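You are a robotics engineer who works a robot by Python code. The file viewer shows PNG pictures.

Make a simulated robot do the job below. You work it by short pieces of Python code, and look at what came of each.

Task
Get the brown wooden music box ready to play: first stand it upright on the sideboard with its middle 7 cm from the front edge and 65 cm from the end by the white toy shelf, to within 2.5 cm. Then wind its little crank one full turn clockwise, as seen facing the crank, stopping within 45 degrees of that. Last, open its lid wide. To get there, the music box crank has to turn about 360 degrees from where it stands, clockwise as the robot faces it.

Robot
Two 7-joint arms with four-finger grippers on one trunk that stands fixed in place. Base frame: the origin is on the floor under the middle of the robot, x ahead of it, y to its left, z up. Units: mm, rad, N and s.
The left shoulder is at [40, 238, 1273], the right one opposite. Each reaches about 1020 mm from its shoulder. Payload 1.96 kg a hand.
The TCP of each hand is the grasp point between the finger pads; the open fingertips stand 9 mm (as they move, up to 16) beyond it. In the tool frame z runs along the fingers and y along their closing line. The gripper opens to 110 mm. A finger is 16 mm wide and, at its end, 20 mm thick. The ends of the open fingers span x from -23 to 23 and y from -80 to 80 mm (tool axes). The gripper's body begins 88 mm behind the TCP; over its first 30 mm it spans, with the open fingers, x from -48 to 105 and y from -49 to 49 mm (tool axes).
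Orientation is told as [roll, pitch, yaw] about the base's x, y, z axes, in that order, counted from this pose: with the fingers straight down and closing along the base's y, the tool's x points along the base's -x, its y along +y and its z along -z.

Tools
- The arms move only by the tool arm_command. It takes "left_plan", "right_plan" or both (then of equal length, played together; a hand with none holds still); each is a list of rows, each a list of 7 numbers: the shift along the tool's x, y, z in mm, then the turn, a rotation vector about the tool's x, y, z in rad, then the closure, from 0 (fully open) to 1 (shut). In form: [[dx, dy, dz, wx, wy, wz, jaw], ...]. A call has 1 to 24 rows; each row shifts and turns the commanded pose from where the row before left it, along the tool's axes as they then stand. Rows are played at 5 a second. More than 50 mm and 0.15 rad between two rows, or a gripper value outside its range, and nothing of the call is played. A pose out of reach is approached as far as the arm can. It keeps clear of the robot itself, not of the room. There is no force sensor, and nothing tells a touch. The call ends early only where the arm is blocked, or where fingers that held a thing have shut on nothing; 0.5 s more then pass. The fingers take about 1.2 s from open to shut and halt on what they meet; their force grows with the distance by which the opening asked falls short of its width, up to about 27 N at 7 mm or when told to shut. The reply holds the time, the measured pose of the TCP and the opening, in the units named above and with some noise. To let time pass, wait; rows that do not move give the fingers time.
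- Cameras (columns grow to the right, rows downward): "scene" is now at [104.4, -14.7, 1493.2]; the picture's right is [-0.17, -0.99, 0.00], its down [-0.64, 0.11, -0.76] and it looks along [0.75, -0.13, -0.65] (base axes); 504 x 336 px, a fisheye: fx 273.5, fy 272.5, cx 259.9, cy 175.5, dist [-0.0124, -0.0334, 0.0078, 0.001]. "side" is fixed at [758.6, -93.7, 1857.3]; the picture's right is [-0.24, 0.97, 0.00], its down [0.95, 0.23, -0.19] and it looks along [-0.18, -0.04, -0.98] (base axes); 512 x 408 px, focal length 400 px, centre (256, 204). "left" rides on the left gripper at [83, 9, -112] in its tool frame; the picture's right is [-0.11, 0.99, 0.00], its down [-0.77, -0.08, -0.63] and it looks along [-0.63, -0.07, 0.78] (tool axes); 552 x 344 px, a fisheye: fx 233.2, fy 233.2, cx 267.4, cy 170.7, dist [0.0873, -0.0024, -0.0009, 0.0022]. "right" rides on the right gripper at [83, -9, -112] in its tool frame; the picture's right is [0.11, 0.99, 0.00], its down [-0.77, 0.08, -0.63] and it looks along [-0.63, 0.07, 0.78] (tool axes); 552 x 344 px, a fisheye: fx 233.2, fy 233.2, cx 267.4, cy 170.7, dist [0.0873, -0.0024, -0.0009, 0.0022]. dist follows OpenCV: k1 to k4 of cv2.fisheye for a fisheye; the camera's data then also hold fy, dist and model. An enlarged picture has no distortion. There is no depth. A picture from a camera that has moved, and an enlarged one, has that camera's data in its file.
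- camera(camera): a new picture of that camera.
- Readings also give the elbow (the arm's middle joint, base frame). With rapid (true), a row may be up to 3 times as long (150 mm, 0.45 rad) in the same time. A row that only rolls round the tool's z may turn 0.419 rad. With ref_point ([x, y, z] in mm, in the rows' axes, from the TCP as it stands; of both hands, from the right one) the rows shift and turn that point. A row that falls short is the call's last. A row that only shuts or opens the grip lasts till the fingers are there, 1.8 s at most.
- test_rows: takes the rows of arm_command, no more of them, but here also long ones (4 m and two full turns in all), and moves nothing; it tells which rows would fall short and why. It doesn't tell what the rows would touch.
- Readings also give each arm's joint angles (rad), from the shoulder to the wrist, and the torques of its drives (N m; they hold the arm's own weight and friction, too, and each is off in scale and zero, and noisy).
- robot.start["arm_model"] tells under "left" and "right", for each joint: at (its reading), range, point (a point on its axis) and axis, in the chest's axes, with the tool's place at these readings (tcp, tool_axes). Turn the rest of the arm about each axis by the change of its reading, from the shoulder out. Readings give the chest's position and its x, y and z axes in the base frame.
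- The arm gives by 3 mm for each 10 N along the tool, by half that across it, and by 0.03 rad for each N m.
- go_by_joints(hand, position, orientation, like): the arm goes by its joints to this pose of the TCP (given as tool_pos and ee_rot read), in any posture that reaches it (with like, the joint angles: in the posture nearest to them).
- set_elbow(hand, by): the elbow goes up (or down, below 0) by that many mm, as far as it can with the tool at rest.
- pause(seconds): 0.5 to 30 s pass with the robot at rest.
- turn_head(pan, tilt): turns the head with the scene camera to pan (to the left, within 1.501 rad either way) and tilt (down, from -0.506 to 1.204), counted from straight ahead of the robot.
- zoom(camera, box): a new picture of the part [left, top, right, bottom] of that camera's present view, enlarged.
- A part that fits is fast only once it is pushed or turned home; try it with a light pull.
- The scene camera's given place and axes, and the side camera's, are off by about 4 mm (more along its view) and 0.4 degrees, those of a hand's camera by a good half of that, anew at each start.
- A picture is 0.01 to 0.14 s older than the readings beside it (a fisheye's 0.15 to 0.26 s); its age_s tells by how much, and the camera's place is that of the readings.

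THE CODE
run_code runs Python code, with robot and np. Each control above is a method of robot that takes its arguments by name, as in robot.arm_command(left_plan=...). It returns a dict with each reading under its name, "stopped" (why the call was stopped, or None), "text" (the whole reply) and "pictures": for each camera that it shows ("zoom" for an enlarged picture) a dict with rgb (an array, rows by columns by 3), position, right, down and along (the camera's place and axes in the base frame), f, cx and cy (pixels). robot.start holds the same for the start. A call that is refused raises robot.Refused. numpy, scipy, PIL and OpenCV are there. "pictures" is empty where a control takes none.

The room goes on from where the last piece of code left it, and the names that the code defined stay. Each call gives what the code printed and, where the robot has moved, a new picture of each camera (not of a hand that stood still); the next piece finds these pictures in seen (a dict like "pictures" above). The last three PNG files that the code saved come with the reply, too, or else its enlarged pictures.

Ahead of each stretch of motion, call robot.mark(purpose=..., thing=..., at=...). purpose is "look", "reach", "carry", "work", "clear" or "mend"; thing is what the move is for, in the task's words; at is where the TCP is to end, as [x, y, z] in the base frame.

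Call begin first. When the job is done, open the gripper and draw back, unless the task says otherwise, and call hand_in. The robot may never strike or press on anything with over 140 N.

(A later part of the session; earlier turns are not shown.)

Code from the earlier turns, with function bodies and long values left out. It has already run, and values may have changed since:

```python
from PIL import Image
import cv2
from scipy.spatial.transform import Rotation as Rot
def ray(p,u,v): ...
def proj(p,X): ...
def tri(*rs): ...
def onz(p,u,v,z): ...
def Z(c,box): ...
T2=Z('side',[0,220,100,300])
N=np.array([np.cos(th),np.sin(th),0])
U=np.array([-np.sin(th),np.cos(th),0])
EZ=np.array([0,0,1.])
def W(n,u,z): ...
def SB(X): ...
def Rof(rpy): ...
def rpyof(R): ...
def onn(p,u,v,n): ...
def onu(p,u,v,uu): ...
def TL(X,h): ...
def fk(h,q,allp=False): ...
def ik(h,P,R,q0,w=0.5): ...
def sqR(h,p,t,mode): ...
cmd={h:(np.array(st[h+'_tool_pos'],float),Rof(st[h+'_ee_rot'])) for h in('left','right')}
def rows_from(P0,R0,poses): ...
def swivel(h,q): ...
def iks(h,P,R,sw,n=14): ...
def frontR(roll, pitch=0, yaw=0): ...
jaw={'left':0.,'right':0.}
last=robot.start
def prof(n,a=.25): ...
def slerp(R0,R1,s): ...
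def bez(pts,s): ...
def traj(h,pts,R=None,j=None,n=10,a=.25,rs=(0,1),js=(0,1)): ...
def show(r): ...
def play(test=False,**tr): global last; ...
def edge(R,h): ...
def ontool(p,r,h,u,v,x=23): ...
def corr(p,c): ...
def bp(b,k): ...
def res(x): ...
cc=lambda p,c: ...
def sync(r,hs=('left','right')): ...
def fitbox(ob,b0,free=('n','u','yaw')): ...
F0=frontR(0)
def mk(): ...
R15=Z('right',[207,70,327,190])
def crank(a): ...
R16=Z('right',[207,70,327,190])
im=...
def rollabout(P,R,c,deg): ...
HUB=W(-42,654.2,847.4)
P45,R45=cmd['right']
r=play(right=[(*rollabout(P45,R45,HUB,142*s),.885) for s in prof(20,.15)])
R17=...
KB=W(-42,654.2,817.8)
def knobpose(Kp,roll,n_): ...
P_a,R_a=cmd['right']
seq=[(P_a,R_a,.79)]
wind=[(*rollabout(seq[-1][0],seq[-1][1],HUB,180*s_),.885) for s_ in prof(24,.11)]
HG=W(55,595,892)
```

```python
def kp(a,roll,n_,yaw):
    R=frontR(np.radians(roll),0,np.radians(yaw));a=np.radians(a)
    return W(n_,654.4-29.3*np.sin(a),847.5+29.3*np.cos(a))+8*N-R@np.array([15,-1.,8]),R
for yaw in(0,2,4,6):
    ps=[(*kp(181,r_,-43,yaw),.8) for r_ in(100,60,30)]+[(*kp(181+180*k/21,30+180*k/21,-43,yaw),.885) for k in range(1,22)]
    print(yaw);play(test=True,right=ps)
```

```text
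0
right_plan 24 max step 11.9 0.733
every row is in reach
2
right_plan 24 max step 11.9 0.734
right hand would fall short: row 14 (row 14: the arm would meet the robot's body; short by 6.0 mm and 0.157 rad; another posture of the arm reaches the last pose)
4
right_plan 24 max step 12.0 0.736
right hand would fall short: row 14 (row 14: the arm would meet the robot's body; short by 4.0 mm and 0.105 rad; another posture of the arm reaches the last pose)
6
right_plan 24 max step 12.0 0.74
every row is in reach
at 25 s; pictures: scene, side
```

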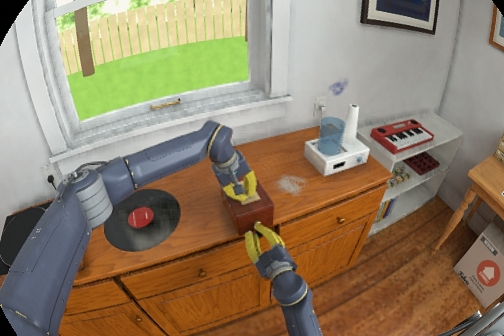

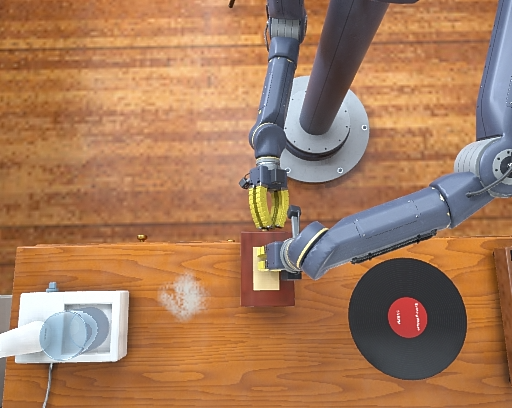

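```python
for r0 in(15,0,-20,-35):
  for yaw in(0,2,4):
    ps=[(*kp(181,142+(r0-142)*k/4,-43,yaw),.8) for k in range(1,5)]+[(*kp(181+180*k/20,r0+180*k/20,-43,yaw),.885) for k in range(1,21)]
    print(r0,yaw,robot.test_rows(right_plan=rows_from(*cmd['right'],ps))['text'])
```

```text
15 0 right hand would fall short: row 12 (row 12: the arm would meet the robot's body; short by 4.0 mm and 0.087 rad; another posture of the arm reaches the last pose)
15 2 every row is in reach
15 4 every row is in reach
0 0 right hand would fall short: row 13 (row 13: the arm would meet the robot's body; short by 7.0 mm and 0.14 rad; another posture of the arm reaches the last pose)
0 2 every row is in reach
0 4 every row is in reach
-20 0 right hand would fall short: row 13 (row 13: the arm would meet the robot's body; short by 3.0 mm and 0.087 rad; another posture of the arm reaches the last pose)
-20 2 every row is in reach
-20 4 every row is in reach
-35 0 every row is in reach
-35 2 every row is in reach
-35 4 every row is in reach
at 25 s; pictures: scene, side
```

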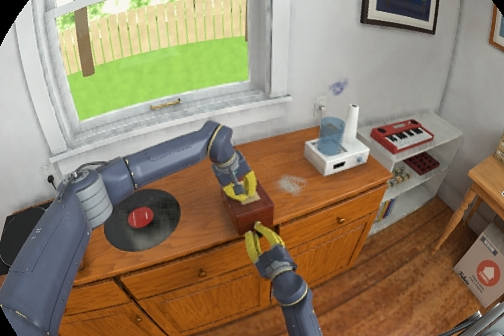

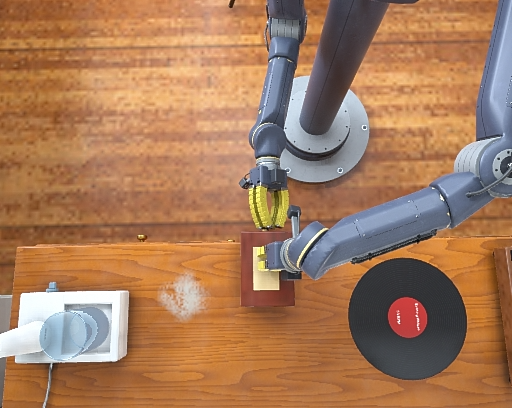

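```python
seq=[(P_a,R_a,.78)]
d0=P_a-kp(181,142,-44,0)[0]
for s_ in prof(19,.1):
    P,R=kp(181,142*(1-s_),-44+1*max(0,(s_-.8)/.2),4*s_)
    seq.append((P+d0*(1-min(1,s_/.12)),R,.78))
seq.append((seq[-1][0],seq[-1][1],.885))
robot.mark(purpose='reach',thing='music box crank',at=list(map(float,seq[-1][0])))
r=play(right=seq)
if r:
    R18=Z('right',[187,50,347,210]);T18=Z('side',[222,185,307,253])
```

```text
right_plan 21 max step 3.0 0.145
stopped None t 31.2
left SB [ 57.1 660.5 917.2] err [-0.9  0.5  2.7] [-0.     0.001 -0.001] w 0.2 
   q [1.332, 0.141, -1.527, 1.136, -2.086, 1.344, -2.292] 
   tq [30.39, -1.12, 7.23, 0.04, -0.27, 0.07, -0.01]
right SB [-44.7 651.9 803.9] err [-1.7 -1.5  0.7] [-0.003  0.005  0.   ] w 15.5 
   q [-0.007, 0.134, -0.314, 1.634, -2.621, 0.021, -0.407] 
   tq [13.99, -0.92, -1.13, 8.56, -0.08, -0.34, 0.02]
at 31 s; pictures: scene, right, side, 139_zoom.png, 140_zoom.png
```

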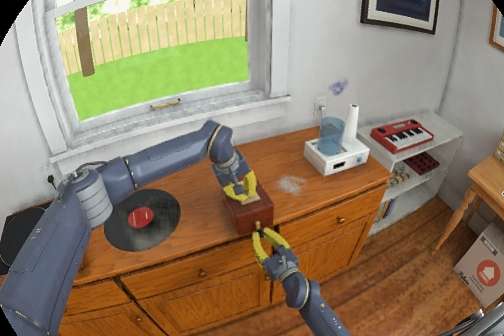

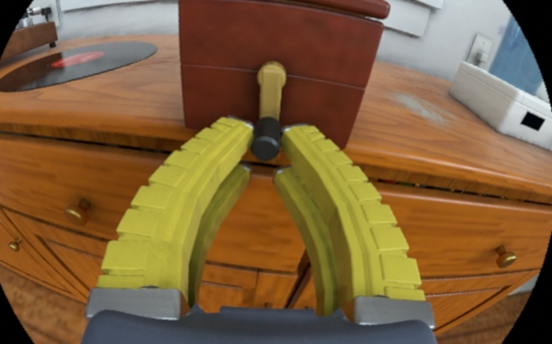

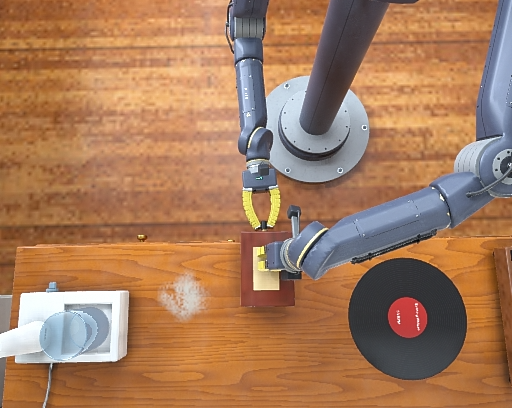

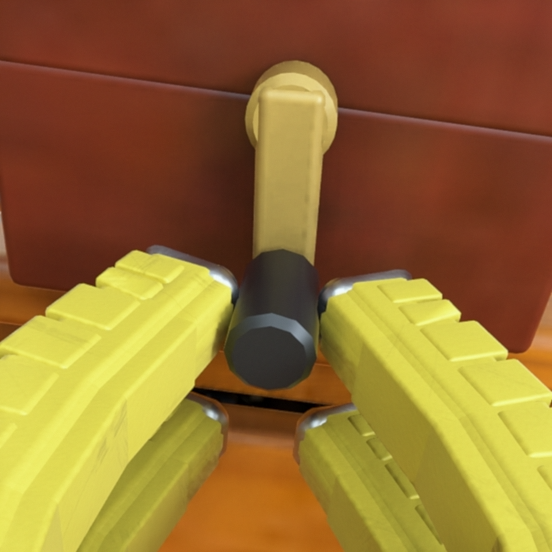

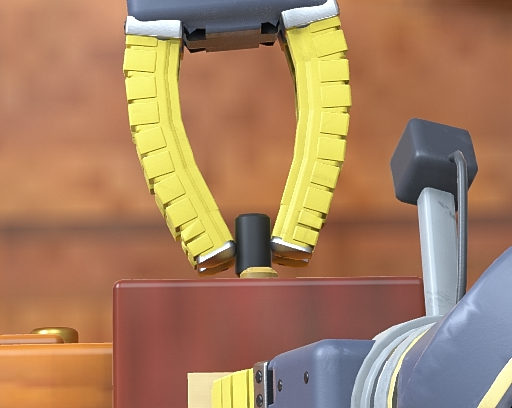

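```python
k=SB(onn(cc(R18,'R'),270,355,-51));hb=SB(onn(cc(R18,'R'),291,113,-23));print(k,hb)
a0=np.degrees(np.arctan2(-(k[1]-hb[1]),k[2]-hb[2]))%360;print(a0)
assert 170<a0<185
d0=cmd['right'][0]-kp(a0,0,-43,4)[0]
wind=[]
for s_ in prof(24,.1):
    P,R=kp(a0+(359-a0)*s_,(359-a0)*s_,-43,4);wind.append((P+d0,R,.885))
robot.mark(purpose='work',thing='music box crank',at=list(map(float,wind[-1][0])))
r=play(right=wind)
if r:
    R19=Z('right',[187,50,347,210]);T19=Z('side',[222,185,307,253])
```

```text
[-51.    654.484 817.176] [-23.    656.402 849.409]
176.59347674181583
right_plan 24 max step 6.5 0.147
right hand would fall short: row 13 (row 13: the arm would meet the robot's body; short by 5.0 mm and 0.105 rad; another posture of the arm reaches the last pose)
at 31 s; pictures: scene, side
```

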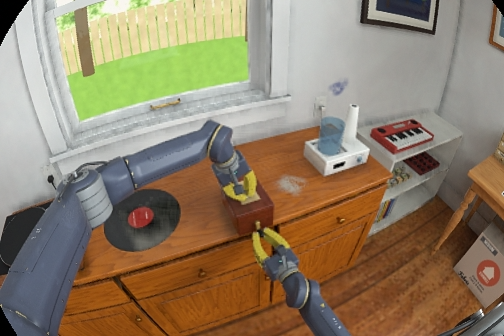

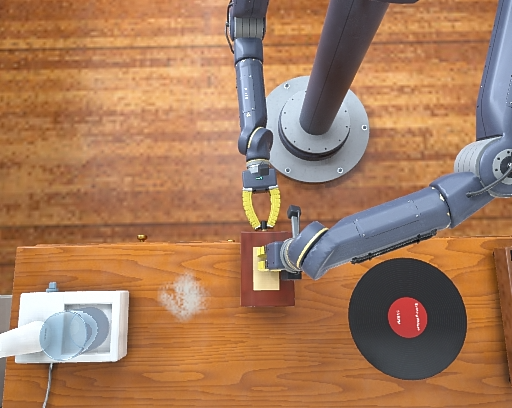

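```python
def kp2(a,roll,n_,yaw,pit):
    R=frontR(np.radians(roll),np.radians(pit),np.radians(yaw));a=np.radians(a)
    return W(n_,654.4-29.6*np.sin(a),847.5+29.6*np.cos(a))+8*N-R@np.array([15,-1.,8]),R
d0=cmd['right'][0]-kp2(a0,0,-43,4,0)[0]
def mkwind(tot,dy,dp,n=24):
    o=[]
    for s_ in prof(n,.1):
        g=min(1,2*s_);P,R=kp2(a0+(359-a0)*s_,tot*s_,-43,4+dy*g,dp*g);o.append((P+d0,R,.885))
    return o
for tot in(182,170,155):
  for dy in(-2,0,2,4):
    o=[]
    for dp in(-3,0,3):
        t=robot.test_rows(right_plan=rows_from(*cmd['right'],mkwind(tot,dy,dp)))['text'];o.append('ok' if 'every' in t else t[29:38])
    print(tot,dy,o)
```

```text
182 -2 ['row 15 (r', 'ok', 'row 11 (r']
182 0 ['row 15 (r', 'row 13 (r', 'row 12 (r']
182 2 ['ok', 'ok', 'row 12 (r']
182 4 ['ok', 'ok', 'ok']
170 -2 ['row 15 (r', 'row 12 (r', 'row 11, 1']
170 0 ['row 16 (r', 'row 13 (r', 'row 12 (r']
170 2 ['row 17 (r', 'row 14 (r', 'row 13 (r']
170 4 ['ok', 'row 15 (r', 'row 14 (r']
155 -2 ['row 16 (r', 'row 13 (r', 'row 11, 1']
155 0 ['row 17 (r', 'row 15 (r', 'row 13 (r']
155 2 ['row 18 (r', 'row 16 (r', 'row 14 (r']
155 4 ['ok', 'row 16 (r', 'row 14 (r']
at 31 s; pictures: scene, side
```

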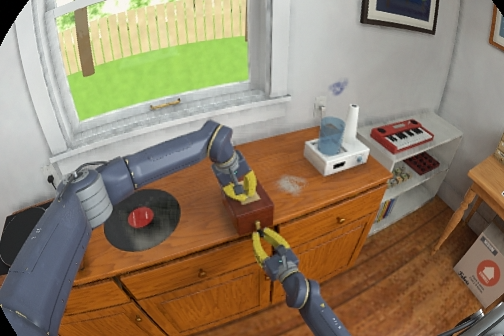

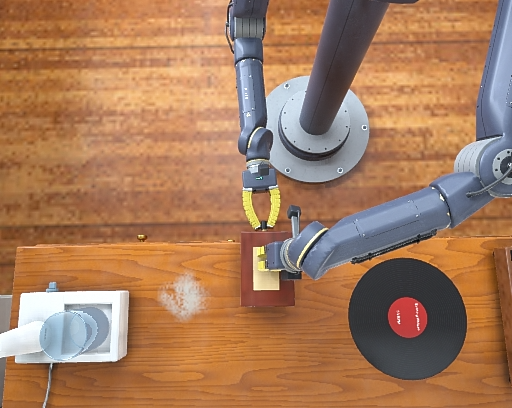

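```python
r=play(right=mkwind(182,3.5,-.5))
if r:
    R19=Z('right',[187,50,347,210]);T19=Z('side',[222,185,307,253]);L19=Z('left',[225,0,325,40])
```

```text
right_plan 24 max step 6.6 0.147
stopped None t 36.5
left SB [ 57.1 660.6 917.2] err [-0.9  0.6  2.7] [-0.     0.001 -0.001] w 0.2 
   q [1.332, 0.141, -1.527, 1.136, -2.086, 1.344, -2.29] 
   tq [30.42, -1.05, 7.31, 0.08, -0.42, 0.08, 0.08]
right SB [-43.7 656.4 893.4] err [-0.6 -0.2  1.1] [0.003 0.005 0.004] w 15.5 
   q [-0.026, -0.162, 0.04, 1.866, -2.347, 0.625, 1.962] 
   tq [14.44, -3.86, -2.3, 9.12, 0.19, -0.29, 0.0]
at 36 s; pictures: scene, right, side, 183_zoom.png, 184_zoom.png, 185_zoom.png
```

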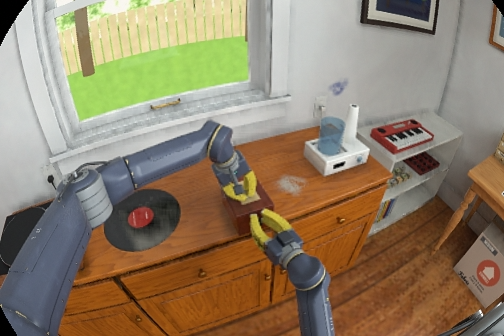

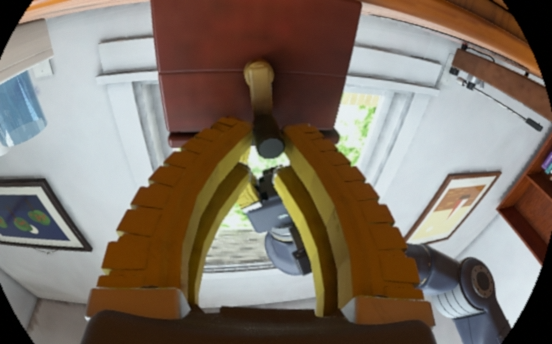

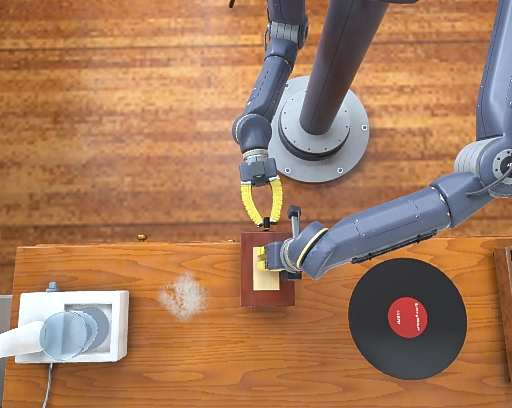

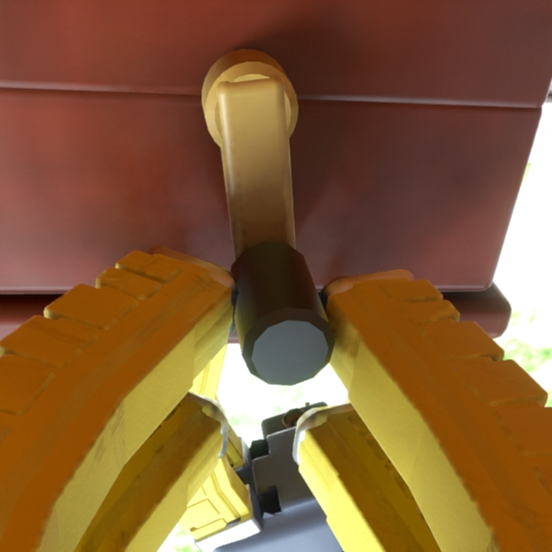

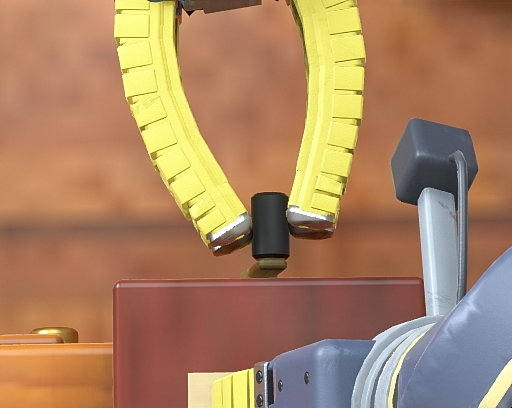

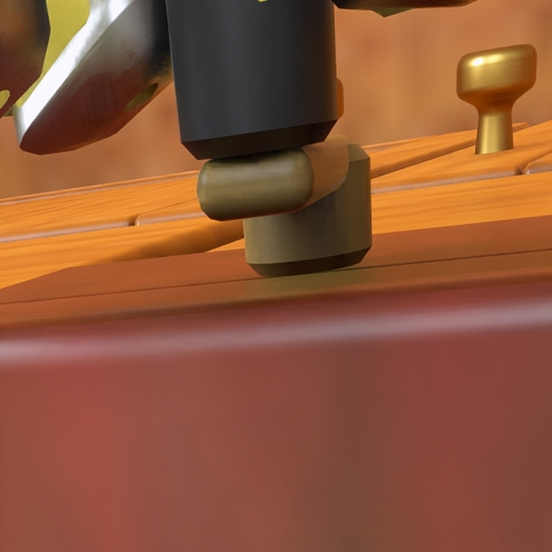

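```python
P_e,R_e=cmd['right'];P_e=P_e-3.8*U
robot.mark(purpose='work',thing='music box crank',at=list(map(float,P_e)))
r=play(right=[(P_e+1.9*U,R_e,.885),(P_e,R_e,.885),(P_e,R_e,.7)])
RLl=sqR('left',90,68,'down')
l=traj('left',[W(58,665,970),W(60,750,985),W(60,768,935),W(60,755,904),W(60,735,904)],RLl,1-30/110,16,.25,rs=(.1,.85),js=(.3,.8))
rr=traj('right',[W(-100,650,893),W(-135,620,893)],None,0.,16,.3,js=(.25,1))
for P,R,j in l:
    w=55*(1-j);print(SB(P).round(),SB(P+R@[0,w+1,14]).round(),SB(P+R@[0,w+21,15]).round())
play(test=True,left=l,right=rr)
```

```text
right_plan 3 max step 1.9 0.0
stopped None t 37.5
left SB [ 57.2 660.5 917.2] err [-0.8  0.5  2.7] [-0.     0.001 -0.001] w 0.2 
   q [1.332, 0.141, -1.527, 1.136, -2.086, 1.344, -2.29] 
   tq [31.07, -1.22, 7.5, -0.06, -0.35, -0.07, 0.04]
right SB [-43.5 653.5 893.1] err [-0.4  0.7  0.8] [0.002 0.004 0.004] w 34.7 
   q [-0.023, -0.155, 0.045, 1.862, -2.337, 0.627, 1.958] 
   tq [14.99, -4.08, -3.48, 9.55, 0.34, -0.16, 0.01]
[ 58. 660. 917.] [ 58. 656. 904.] [ 59. 675. 896.]
[ 58. 662. 925.] [ 59. 658. 912.] [ 59. 677. 904.]
[ 58. 668. 937.] [ 59. 664. 923.] [ 59. 683. 916.]
[ 58. 680. 949.] [ 59. 675. 936.] [ 59. 693. 926.]
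[ 59. 697. 957.] [ 59. 691. 944.] [ 59. 708. 933.]
[ 59. 713. 959.] [ 59. 707. 946.] [ 60. 723. 934.]
[ 59. 728. 956.] [ 60. 722. 943.] [ 60. 737. 929.]
[ 60. 740. 950.] [ 60. 735. 935.] [ 60. 748. 920.]
[ 60. 748. 941.] [ 60. 743. 924.] [ 60. 755. 908.]
[ 60. 752. 930.] [ 60. 747. 913.] [ 60. 757. 895.]
[ 60. 752. 920.] [ 60. 746. 901.] [ 60. 755. 883.]
[ 60. 749. 912.] [ 60. 742. 892.] [ 60. 749. 873.]
[ 60. 744. 907.] [ 60. 737. 887.] [ 60. 743. 868.]
[ 60. 739. 905.] [ 60. 732. 884.] [ 60. 739. 866.]
[ 60. 736. 904.] [ 60. 729. 884.] [ 60. 736. 865.]
[ 60. 735. 904.] [ 60. 728. 884.] [ 60. 735. 865.]
left_plan 16 max step 18.2 0.093
right_plan 16 max step 9.3 0.0
every row is in reach
at 38 s; pictures: scene, right, side
```

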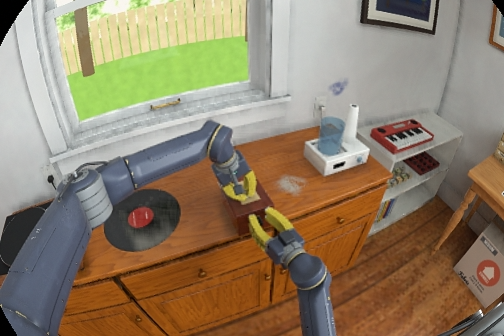

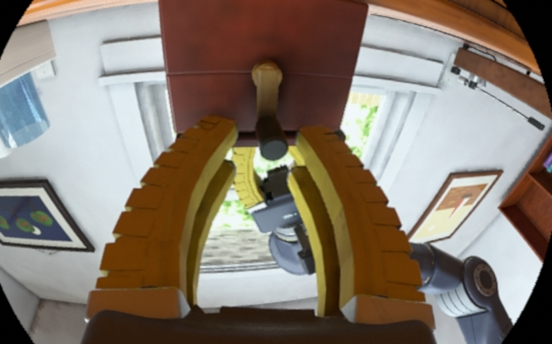

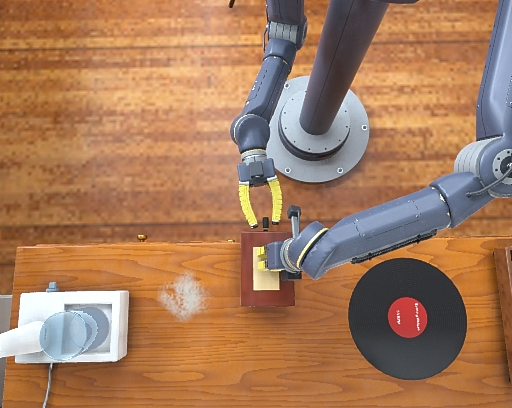

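```python
robot.mark(purpose='reach',thing='music box lid',at=list(map(float,W(60,721.5,904))))
r=play(left=l,right=rr)
T20=Z('side',[262,230,347,298]);S20=Z('scene',[200,175,260,235]);L20=Z('left',[170,40,370,240])
```

```text
left_plan 16 max step 18.2 0.093
right_plan 16 max step 9.3 0.0
stopped None t 41.3
left SB [ 58.4 736.8 903.7] err [-1.6  1.8 -0.3] [-0.     0.001  0.003] w 30.9 
   q [0.827, 0.44, -0.998, 1.333, -1.52, 0.838, -2.864] 
   tq [29.1, 1.28, 8.99, 5.52, 0.67, -0.21, 0.2]
right SB [-136.2  618.7  893.3] err [-1.2 -1.3  0.3] [-0.005  0.006  0.004] w 109.2 
   q [-0.202, -0.061, 0.096, 2.047, -2.224, 0.661, 1.946] 
   tq [8.75, -0.9, -2.08, 9.29, 0.38, -0.2, 0.02]
at 41 s; pictures: scene, right, left, side, 193_zoom.png, 194_zoom.png, 195_zoom.png
```

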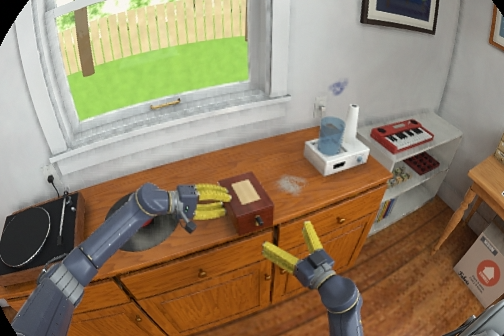

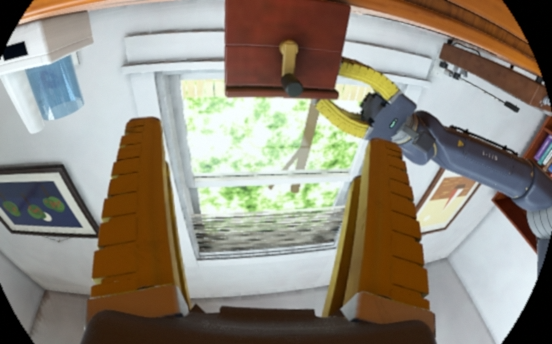

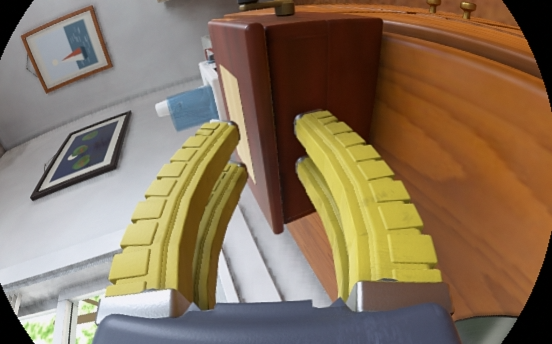

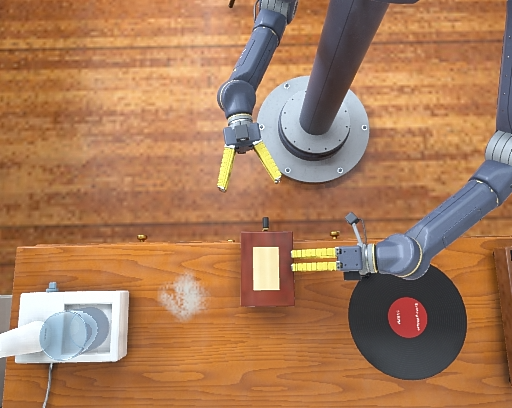

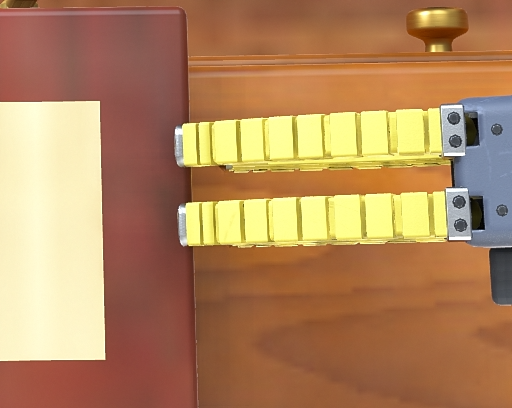

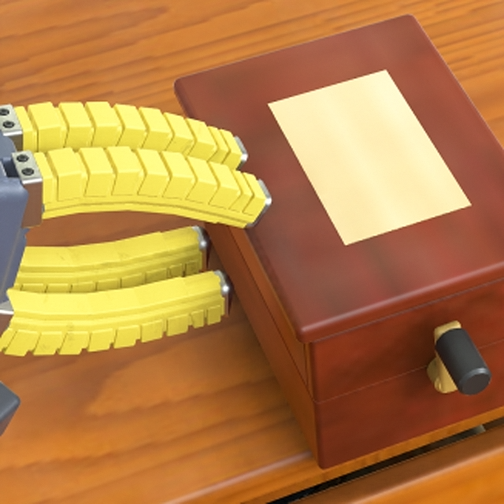

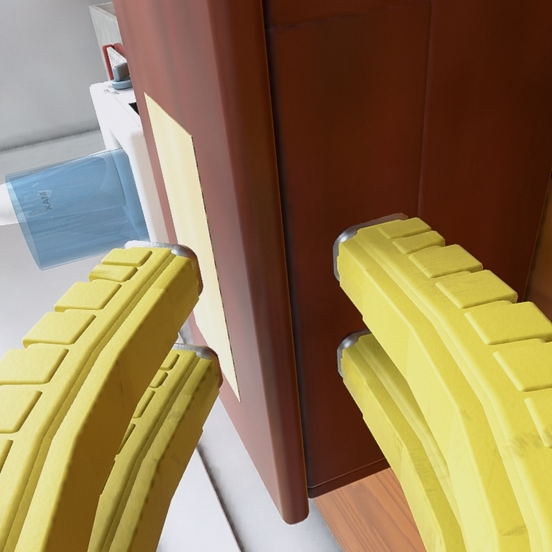

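```python
Sc,Tc,Lc=cc(S20,'S'),cc(T20,'T'),cc(L20,'L')
for pt in[(222,272),(229,290),(228,316),(270,200),(262,181),(254,226)]: print('tip',pt,SB(onn(Sc,*pt,38)))
for pt in[(309,345),(321,465),(299,338),(301,326)]: print('box',pt,SB(onn(Sc,*pt,-10)))
print('top',SB(onz(Tc,174,145,930)),SB(onz(Tc,189,145,897)))
for pt in[(334,250),(340,236),(403,214),(345,285),(203,280),(190,250),(128,242)]: print('L',pt,SB(onn(Lc,*pt,38)))
print('lid back left',SB(onn(Lc,308,517,161)),'body',SB(onn(Lc,308,498,161)),SB(onn(Lc,390,467,161)),'plaque',SB(onn(Lc,191,136,25.3)),SB(onn(Lc,239,402,125.1)))
print(tri(ray(Lc,191,136),ray(Sc,345,245),ray(Tc,100,101))[1],SB(tri(ray(Lc,191,136),ray(Sc,345,245),ray(Tc,100,101))[0]))
```

```text
tip (222, 272) [ 38.    735.504 895.692]
tip (229, 290) [ 38.    733.346 883.23 ]
tip (228, 316) [ 38.    735.158 867.101]
tip (270, 200) [ 38.    711.081 929.481]
tip (262, 181) [ 38.    713.803 941.875]
tip (254, 226) [ 38.    719.217 917.164]
box (309, 345) [-10.    714.066 888.155]
box (321, 465) [-10.    712.843 805.792]
box (299, 338) [-10.    718.19  894.586]
box (301, 326) [-10.    716.893 901.506]
top [ 44.264 709.445 930.   ] [ 42.323 718.203 897.   ]
L (334, 250) [ 38.    735.295 887.556]
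L (340, 236) [ 38.    729.907 883.195]
L (403, 214) [ 38.    728.209 864.874]
L (345, 285) [ 38.    750.023 892.584]
L (203, 280) [ 38.    731.576 917.996]
L (190, 250) [ 38.    715.963 916.59 ]
L (128, 242) [ 38.    702.387 929.332]
lid back left [161.    715.097 893.093] body [161.    706.868 889.224] [161.    707.902 852.016] plaque [ 25.3   671.427 901.086] [125.1   678.485 903.447]
[1.6, 0.4, 1.3] [ 23.479 683.219 903.57 ]
at 41 s; pictures: none, as the robot has not moved
```

```python
cmd['left']=(np.array(last['left_tool_pos'],float),RLl)
P0=cmd['left'][0];Pin=P0-18.5*U-4*EZ
t1=traj('left',[P0-6*U-5*EZ,Pin],n=5,a=.35)
r=play(left=t1)
robot.mark(purpose='work',thing='music box lid',at=list(map(float,W(58,560,1000))))
r=play(left=traj('left',[Pin+14*EZ,Pin+26*EZ-.3*U],n=6,a=.3))
T21=Z('side',[232,215,337,315]);S21=Z('scene',[200,160,280,240]);L21=Z('left',[170,40,370,240])
```

```text
left_plan 5 max step 5.8 0.0
stopped None t 42.5
left SB [ 60.  719.8 899.2] err [ 1.6  1.5 -0.5] [0.002 0.001 0.003] w 31.1 
   q [0.834, 0.403, -1.005, 1.297, -1.525, 0.829, -2.868] 
   tq [30.15, -1.09, 9.43, 6.08, 0.66, -0.47, 0.21]
right SB [-136.1  618.9  893.4] err [-1.1 -1.1  0.4] [-0.004  0.006  0.005] w 109.2 
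   q [-0.202, -0.063, 0.096, 2.047, -2.225, 0.661, 1.946] 
   tq [8.2, -0.52, -2.08, 9.21, 0.48, -0.17, 0.01]
left_plan 6 max step 6.3 0.0
stopped None t 44.0
left SB [ 58.7 716.3 926.4] err [ 0.3 -1.7  0.7] [-0.     0.001  0.003] w 31.1 
   q [0.867, 0.422, -1.019, 1.351, -1.553, 0.824, -2.782] 
   tq [30.24, 1.28, 10.21, 5.67, 0.71, -0.28, 0.13]
right SB [-136.   618.8  893.3] err [-1.  -1.2  0.3] [-0.004  0.006  0.006] w 109.2 
   q [-0.202, -0.061, 0.096, 2.047, -2.224, 0.661, 1.946] 
   tq [8.37, -1.3, -2.0, 9.34, 0.39, -0.17, 0.04]
at 44 s; pictures: scene, left, side, 201_zoom.png, 202_zoom.png, 203_zoom.png
```

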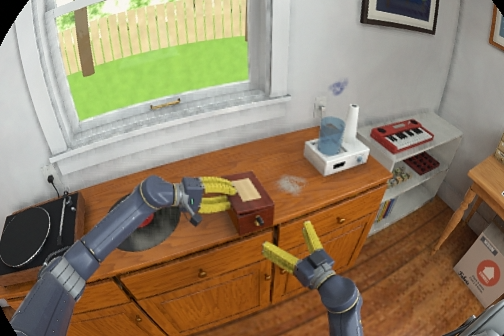

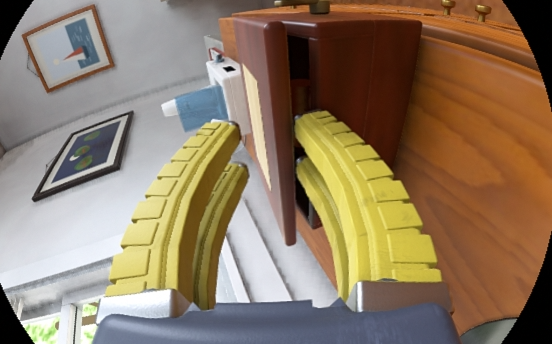

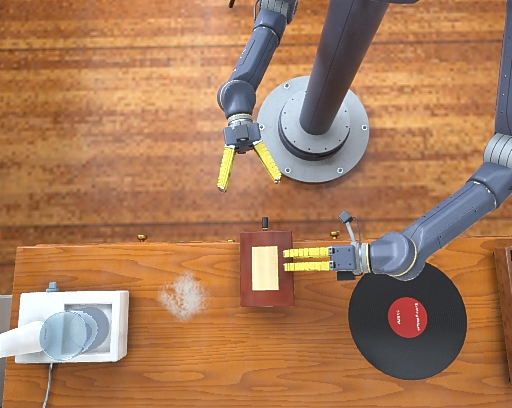

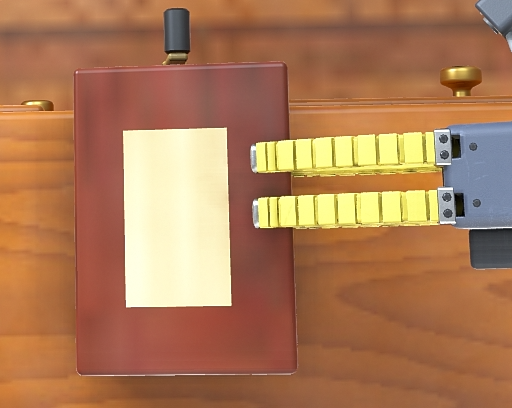

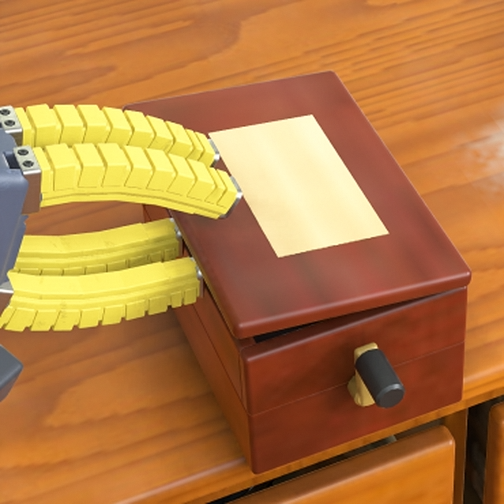

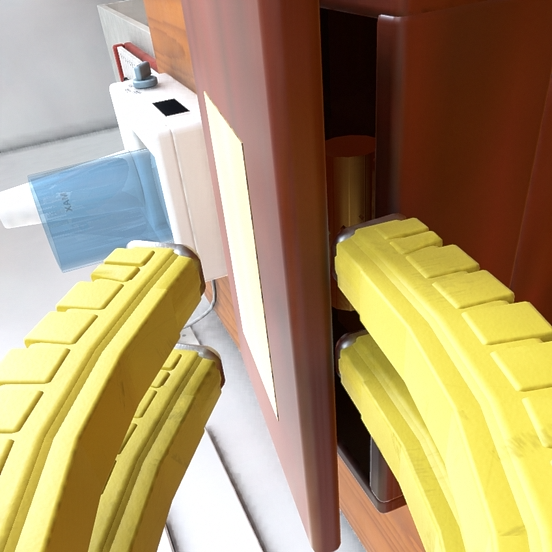

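```python
cT=np.array([0,17,12.5]);hu,hz=595.,891.
c=SB(cmd['left'][0]+RLl@cT);al0=np.degrees(np.arctan2(c[2]-hz,c[1]-hu));r0=np.hypot(c[2]-hz,c[1]-hu);print(c,al0,r0)
def lidpose(al,rad=None):
    rad=np.interp(al,[al0,al0+3,al0+22],[r0,r0-.5,106]) if rad is None else rad
    t=np.interp(al,[al0,25,105,130],[68,65,12,5]);R=sqR('left',90,t,'down');a=np.radians(al)
    return W(c[0],hu+rad*np.cos(a),hz+rad*np.sin(a))-R@cT,R,jaw['left']
r=play(left=[lidpose(al0+(86-al0)*s_) for s_ in prof(16,.25)])
T22=Z('side',[212,215,317,315]);S22=Z('scene',[215,140,305,240]);R22=Z('right',[190,0,390,200])
```

```text
[ 58.384 712.799 905.255] 6.900044249890211 118.65803375820298
left_plan 16 max step 13.9 0.076
stopped None t 47.7
left SB [  58.6  592.1 1015.8] err [ 0.2 -0.   0.6] [ 0.     0.    -0.002] w 30.8 
   q [1.464, 0.016, -1.501, 0.983, -1.932, 1.379, -2.346] 
   tq [35.37, -0.77, 9.42, 0.35, 0.02, -0.35, 0.14]
right SB [-136.2  618.7  893.3] err [-1.2 -1.3  0.3] [-0.004  0.006  0.006] w 109.2 
   q [-0.202, -0.061, 0.096, 2.047, -2.224, 0.661, 1.946] 
   tq [8.34, -0.59, -2.07, 9.28, 0.5, -0.15, 0.03]
at 49 s; pictures: scene, left, side, 207_zoom.png, 208_zoom.png, 209_zoom.png
```

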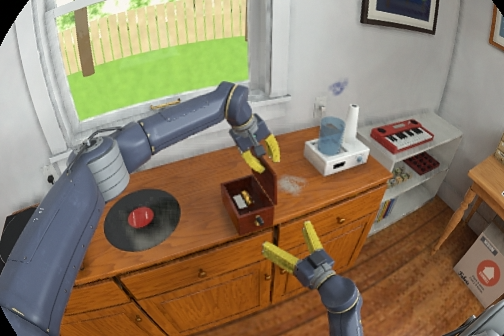

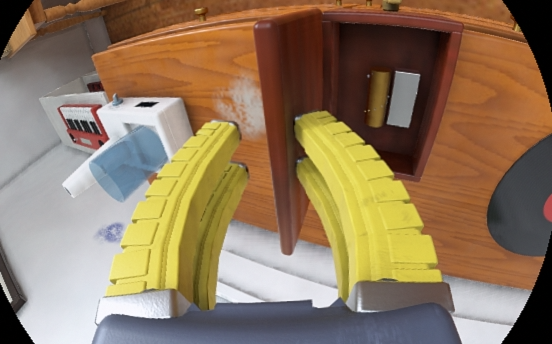

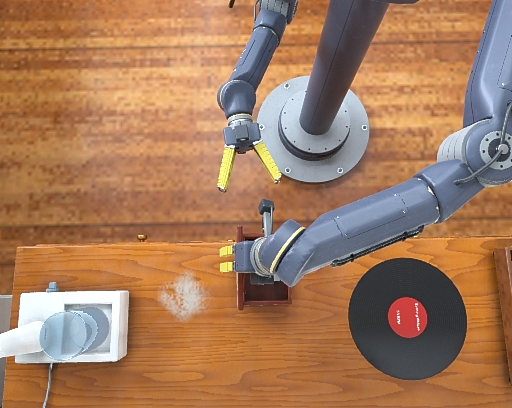

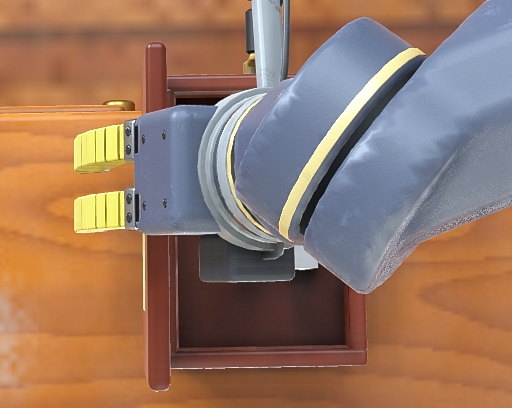

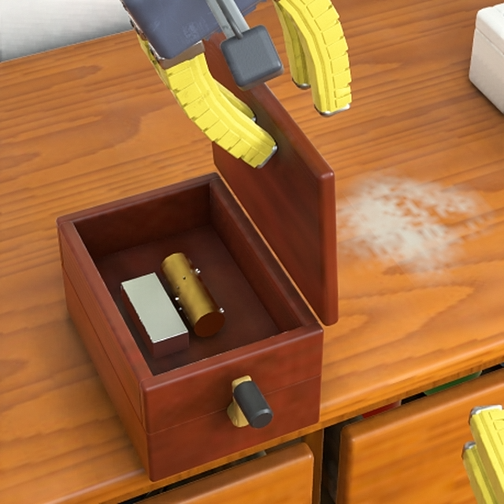

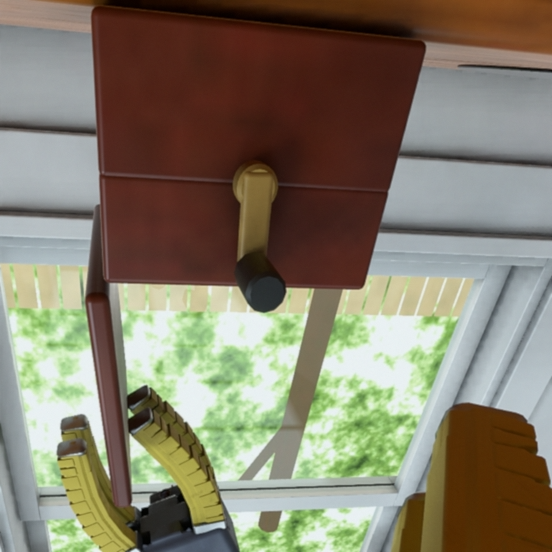

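```python
def lidang(p,a,b,n_=-10):
    A=SB(onn(cc(p,'R'),*a,n_));B=SB(onn(cc(p,'R'),*b,n_));print(A,B,np.degrees(np.arctan2(B[2]-A[2],B[1]-A[1])))
lidang(R22,(96,294),(122,506))
r=play(left=[lidpose(86+13*s_) for s_ in prof(5,.3)])
R23=Z('right',[190,0,390,200])
```

```text
[-10.    586.147 896.225] [ -10.     594.246 1023.356] 86.3548698346424
left_plan 5 max step 7.7 0.043
stopped None t 52.4
left SB [  60.1  563.5 1011.7] err [ 1.8 -2.  -0.7] [0.002 0.007 0.004] w 30.8 
   q [1.515, -0.183, -1.588, 0.66, -1.911, 1.522, -2.505] 
   tq [35.58, -2.24, 6.87, -0.88, 0.04, -0.19, 0.15]
right SB [-136.1  619.   893.4] err [-1.1 -1.   0.4] [-0.004  0.006  0.007] w 109.2 
   q [-0.202, -0.063, 0.096, 2.047, -2.224, 0.661, 1.946] 
   tq [8.17, -0.44, -1.87, 9.15, 0.39, -0.12, 0.02]
at 53 s; pictures: scene, left, side, 213_zoom.png
```

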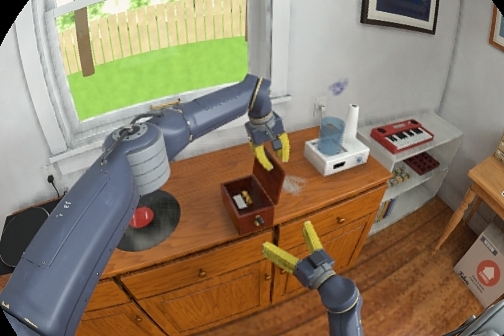

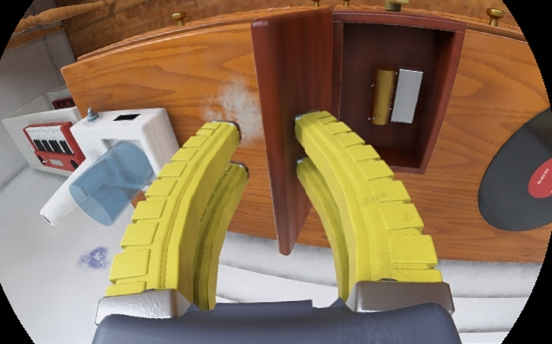

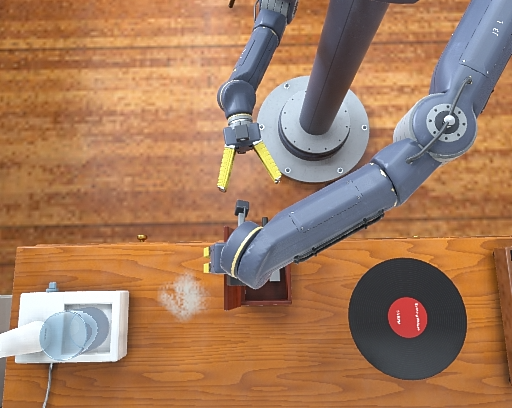

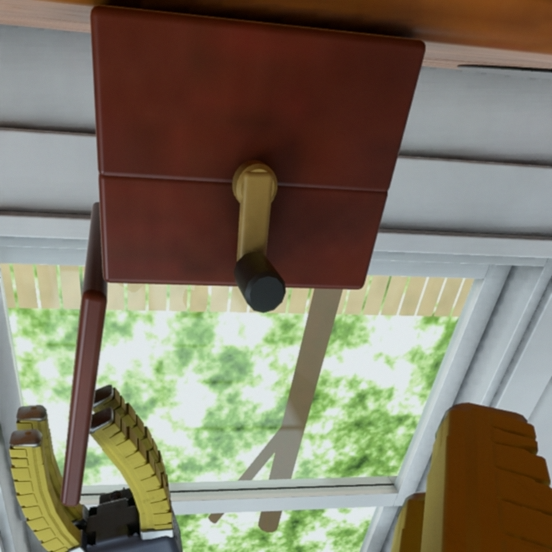

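```python
lidang(R23,(95,292),(70,505))
Rk=cmd['left'][1]
def lp2(al):
    a=np.radians(al);return W(c[0],hu+106*np.cos(a),hz+106*np.sin(a))-Rk@cT,Rk,jaw['left']
r=play(left=[lp2(99+5*s_) for s_ in prof(4,.3)])
R24=Z('right',[190,0,390,200])
```

```text
[-10.    585.735 895.337] [ -10.     564.039 1021.144] 99.78470175579815
left_plan 4 max step 3.2 0.0
stopped None t 56.1
left SB [  59.4  555.8 1010.6] err [ 1.  -0.6  0.1] [0.002 0.007 0.003] w 31.2 
   q [1.511, -0.215, -1.588, 0.606, -1.904, 1.522, -2.529] 
   tq [35.44, -2.63, 6.41, -0.15, 0.2, -0.35, 0.17]
right SB [-136.2  618.7  893.4] err [-1.2 -1.3  0.4] [-0.003  0.006  0.002] w 109.2 
   q [-0.202, -0.063, 0.096, 2.047, -2.224, 0.661, 1.946] 
   tq [8.15, -0.83, -1.86, 9.18, 0.45, -0.17, 0.03]
at 57 s; pictures: scene, left, side, 217_zoom.png
```

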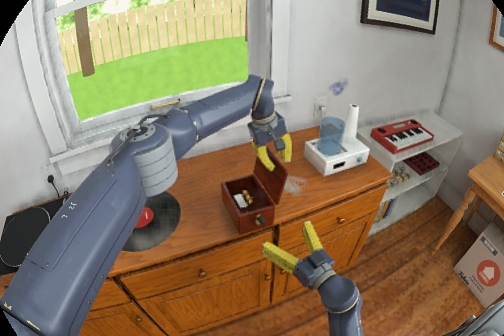

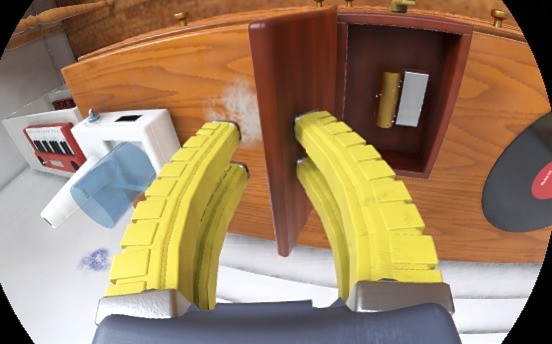

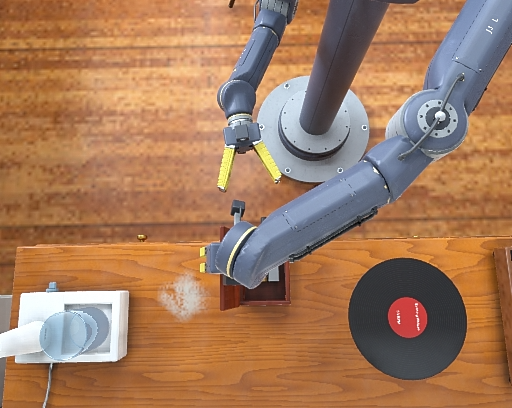

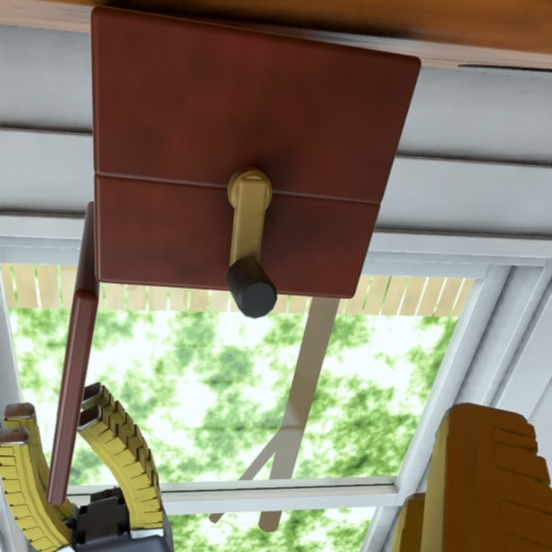

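```python
END=W(-40,840,1130)
robot.mark(purpose='clear',thing='music box lid',at=list(map(float,END)))
back=[lp2(104-6*s_) for s_ in prof(5,.3)]
Pb=back[-1][0];Rend=sqR('left',90,10,'down');j0=jaw['left']
up=[(bez([Pb,Pb+70*EZ-8*U,Pb+135*EZ-5*N,END],s_),slerp(Rk,Rend,s_),j0*(1-min(1,s_/.5))) for s_ in prof(17,.35)]
for P,R,j in up[:10]: print(SB(P).round(),round(110*(1-j)))
r=play(left=back+up)
R25=Z('right',[190,0,390,200]);T25=Z('side',[207,210,317,315]);S25=Z('scene',[210,140,310,240])
```

```text
[  58.  567. 1014.] 31
[  58.  567. 1019.] 35
[  58.  566. 1027.] 41
[  58.  566. 1038.] 49
[  57.  566. 1052.] 60
[  56.  569. 1067.] 74
[  52.  577. 1083.] 88
[  47.  590. 1098.] 103
[  40.  609. 1110.] 110
[  31.  635. 1120.] 110
left_plan 22 max step 43.6 0.009
stopped None t 62.3
left SB [ -40.3  837.6 1130.7] err [-0.3 -2.4  0.7] [-0.005 -0.002  0.004] w 109.9 
   q [1.723, 0.524, -1.564, 1.822, -1.953, 1.731, -2.108] 
   tq [29.83, -1.41, 10.71, -2.47, 0.0, -0.02, 0.12]
right SB [-136.1  618.7  893.3] err [-1.1 -1.3  0.3] [-0.005  0.005  0.005] w 109.2 
   q [-0.202, -0.061, 0.096, 2.047, -2.224, 0.663, 1.946] 
   tq [8.22, -1.53, -2.08, 9.3, 0.4, -0.19, 0.04]
at 63 s; pictures: scene, left, side, 221_zoom.png, 222_zoom.png, 223_zoom.png
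```

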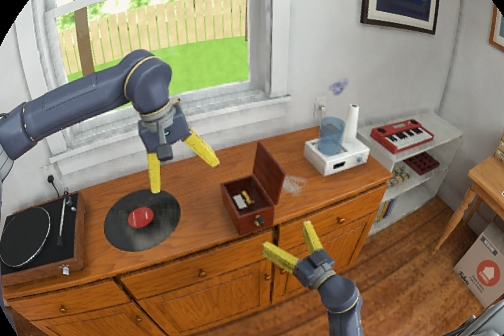

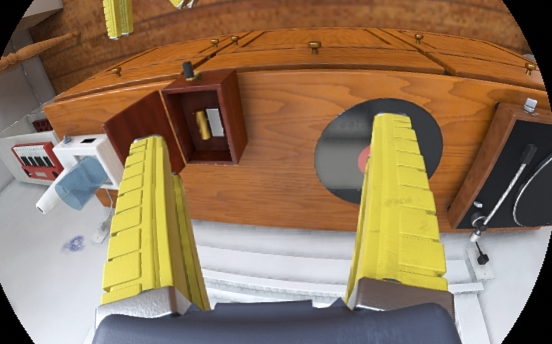

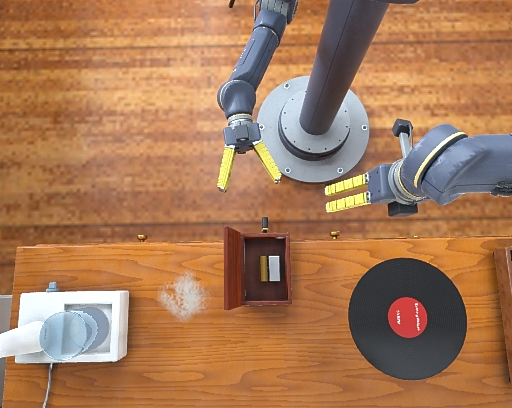

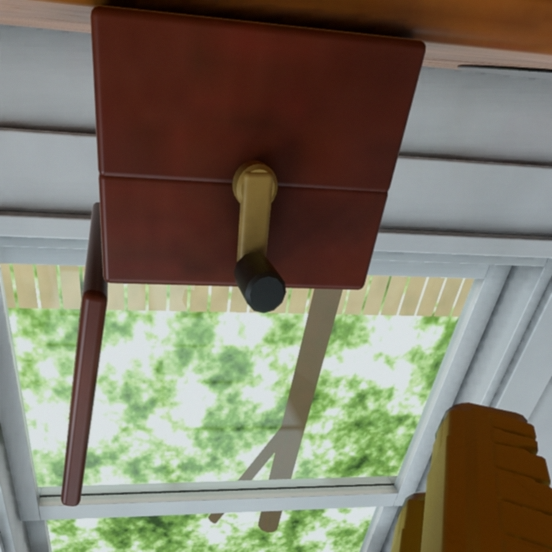

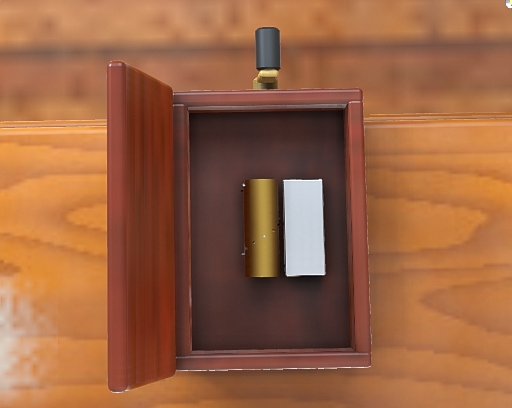

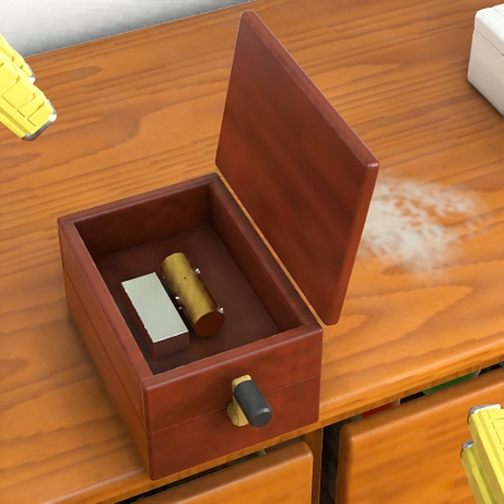

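```python
Tc=cc(T25,'T')
cs=np.array([SB(onz(Tc,*p,889)) for p in[(172,91),(362,88),(176,371),(371,367)]]);m=cs.mean(0)
e=np.mean([SB(onz(Tc,*p,800))[0] for p in[(60,127),(420,120)]]);end=SB(onz(cc(T2,'T'),74,270,800))[1]
print('from front',m[0]-e,'from end',m[1]-end)
k=SB(onz(Tc,267.5,45,877));print('crank',360-np.degrees(np.arcsin((k[1]-m[1])/30)))
lidang(R25,(95,292),(70,505))
```

```text
from front 71.89207982311991 from end 647.3831708482204
crank 357.1696471522676
[-10.    585.761 895.346] [ -10.     564.072 1021.165] 99.78068789083339
at 63 s; pictures: none, as the robot has not moved
```

Request:
hand_in()

```text
Handed in.
```

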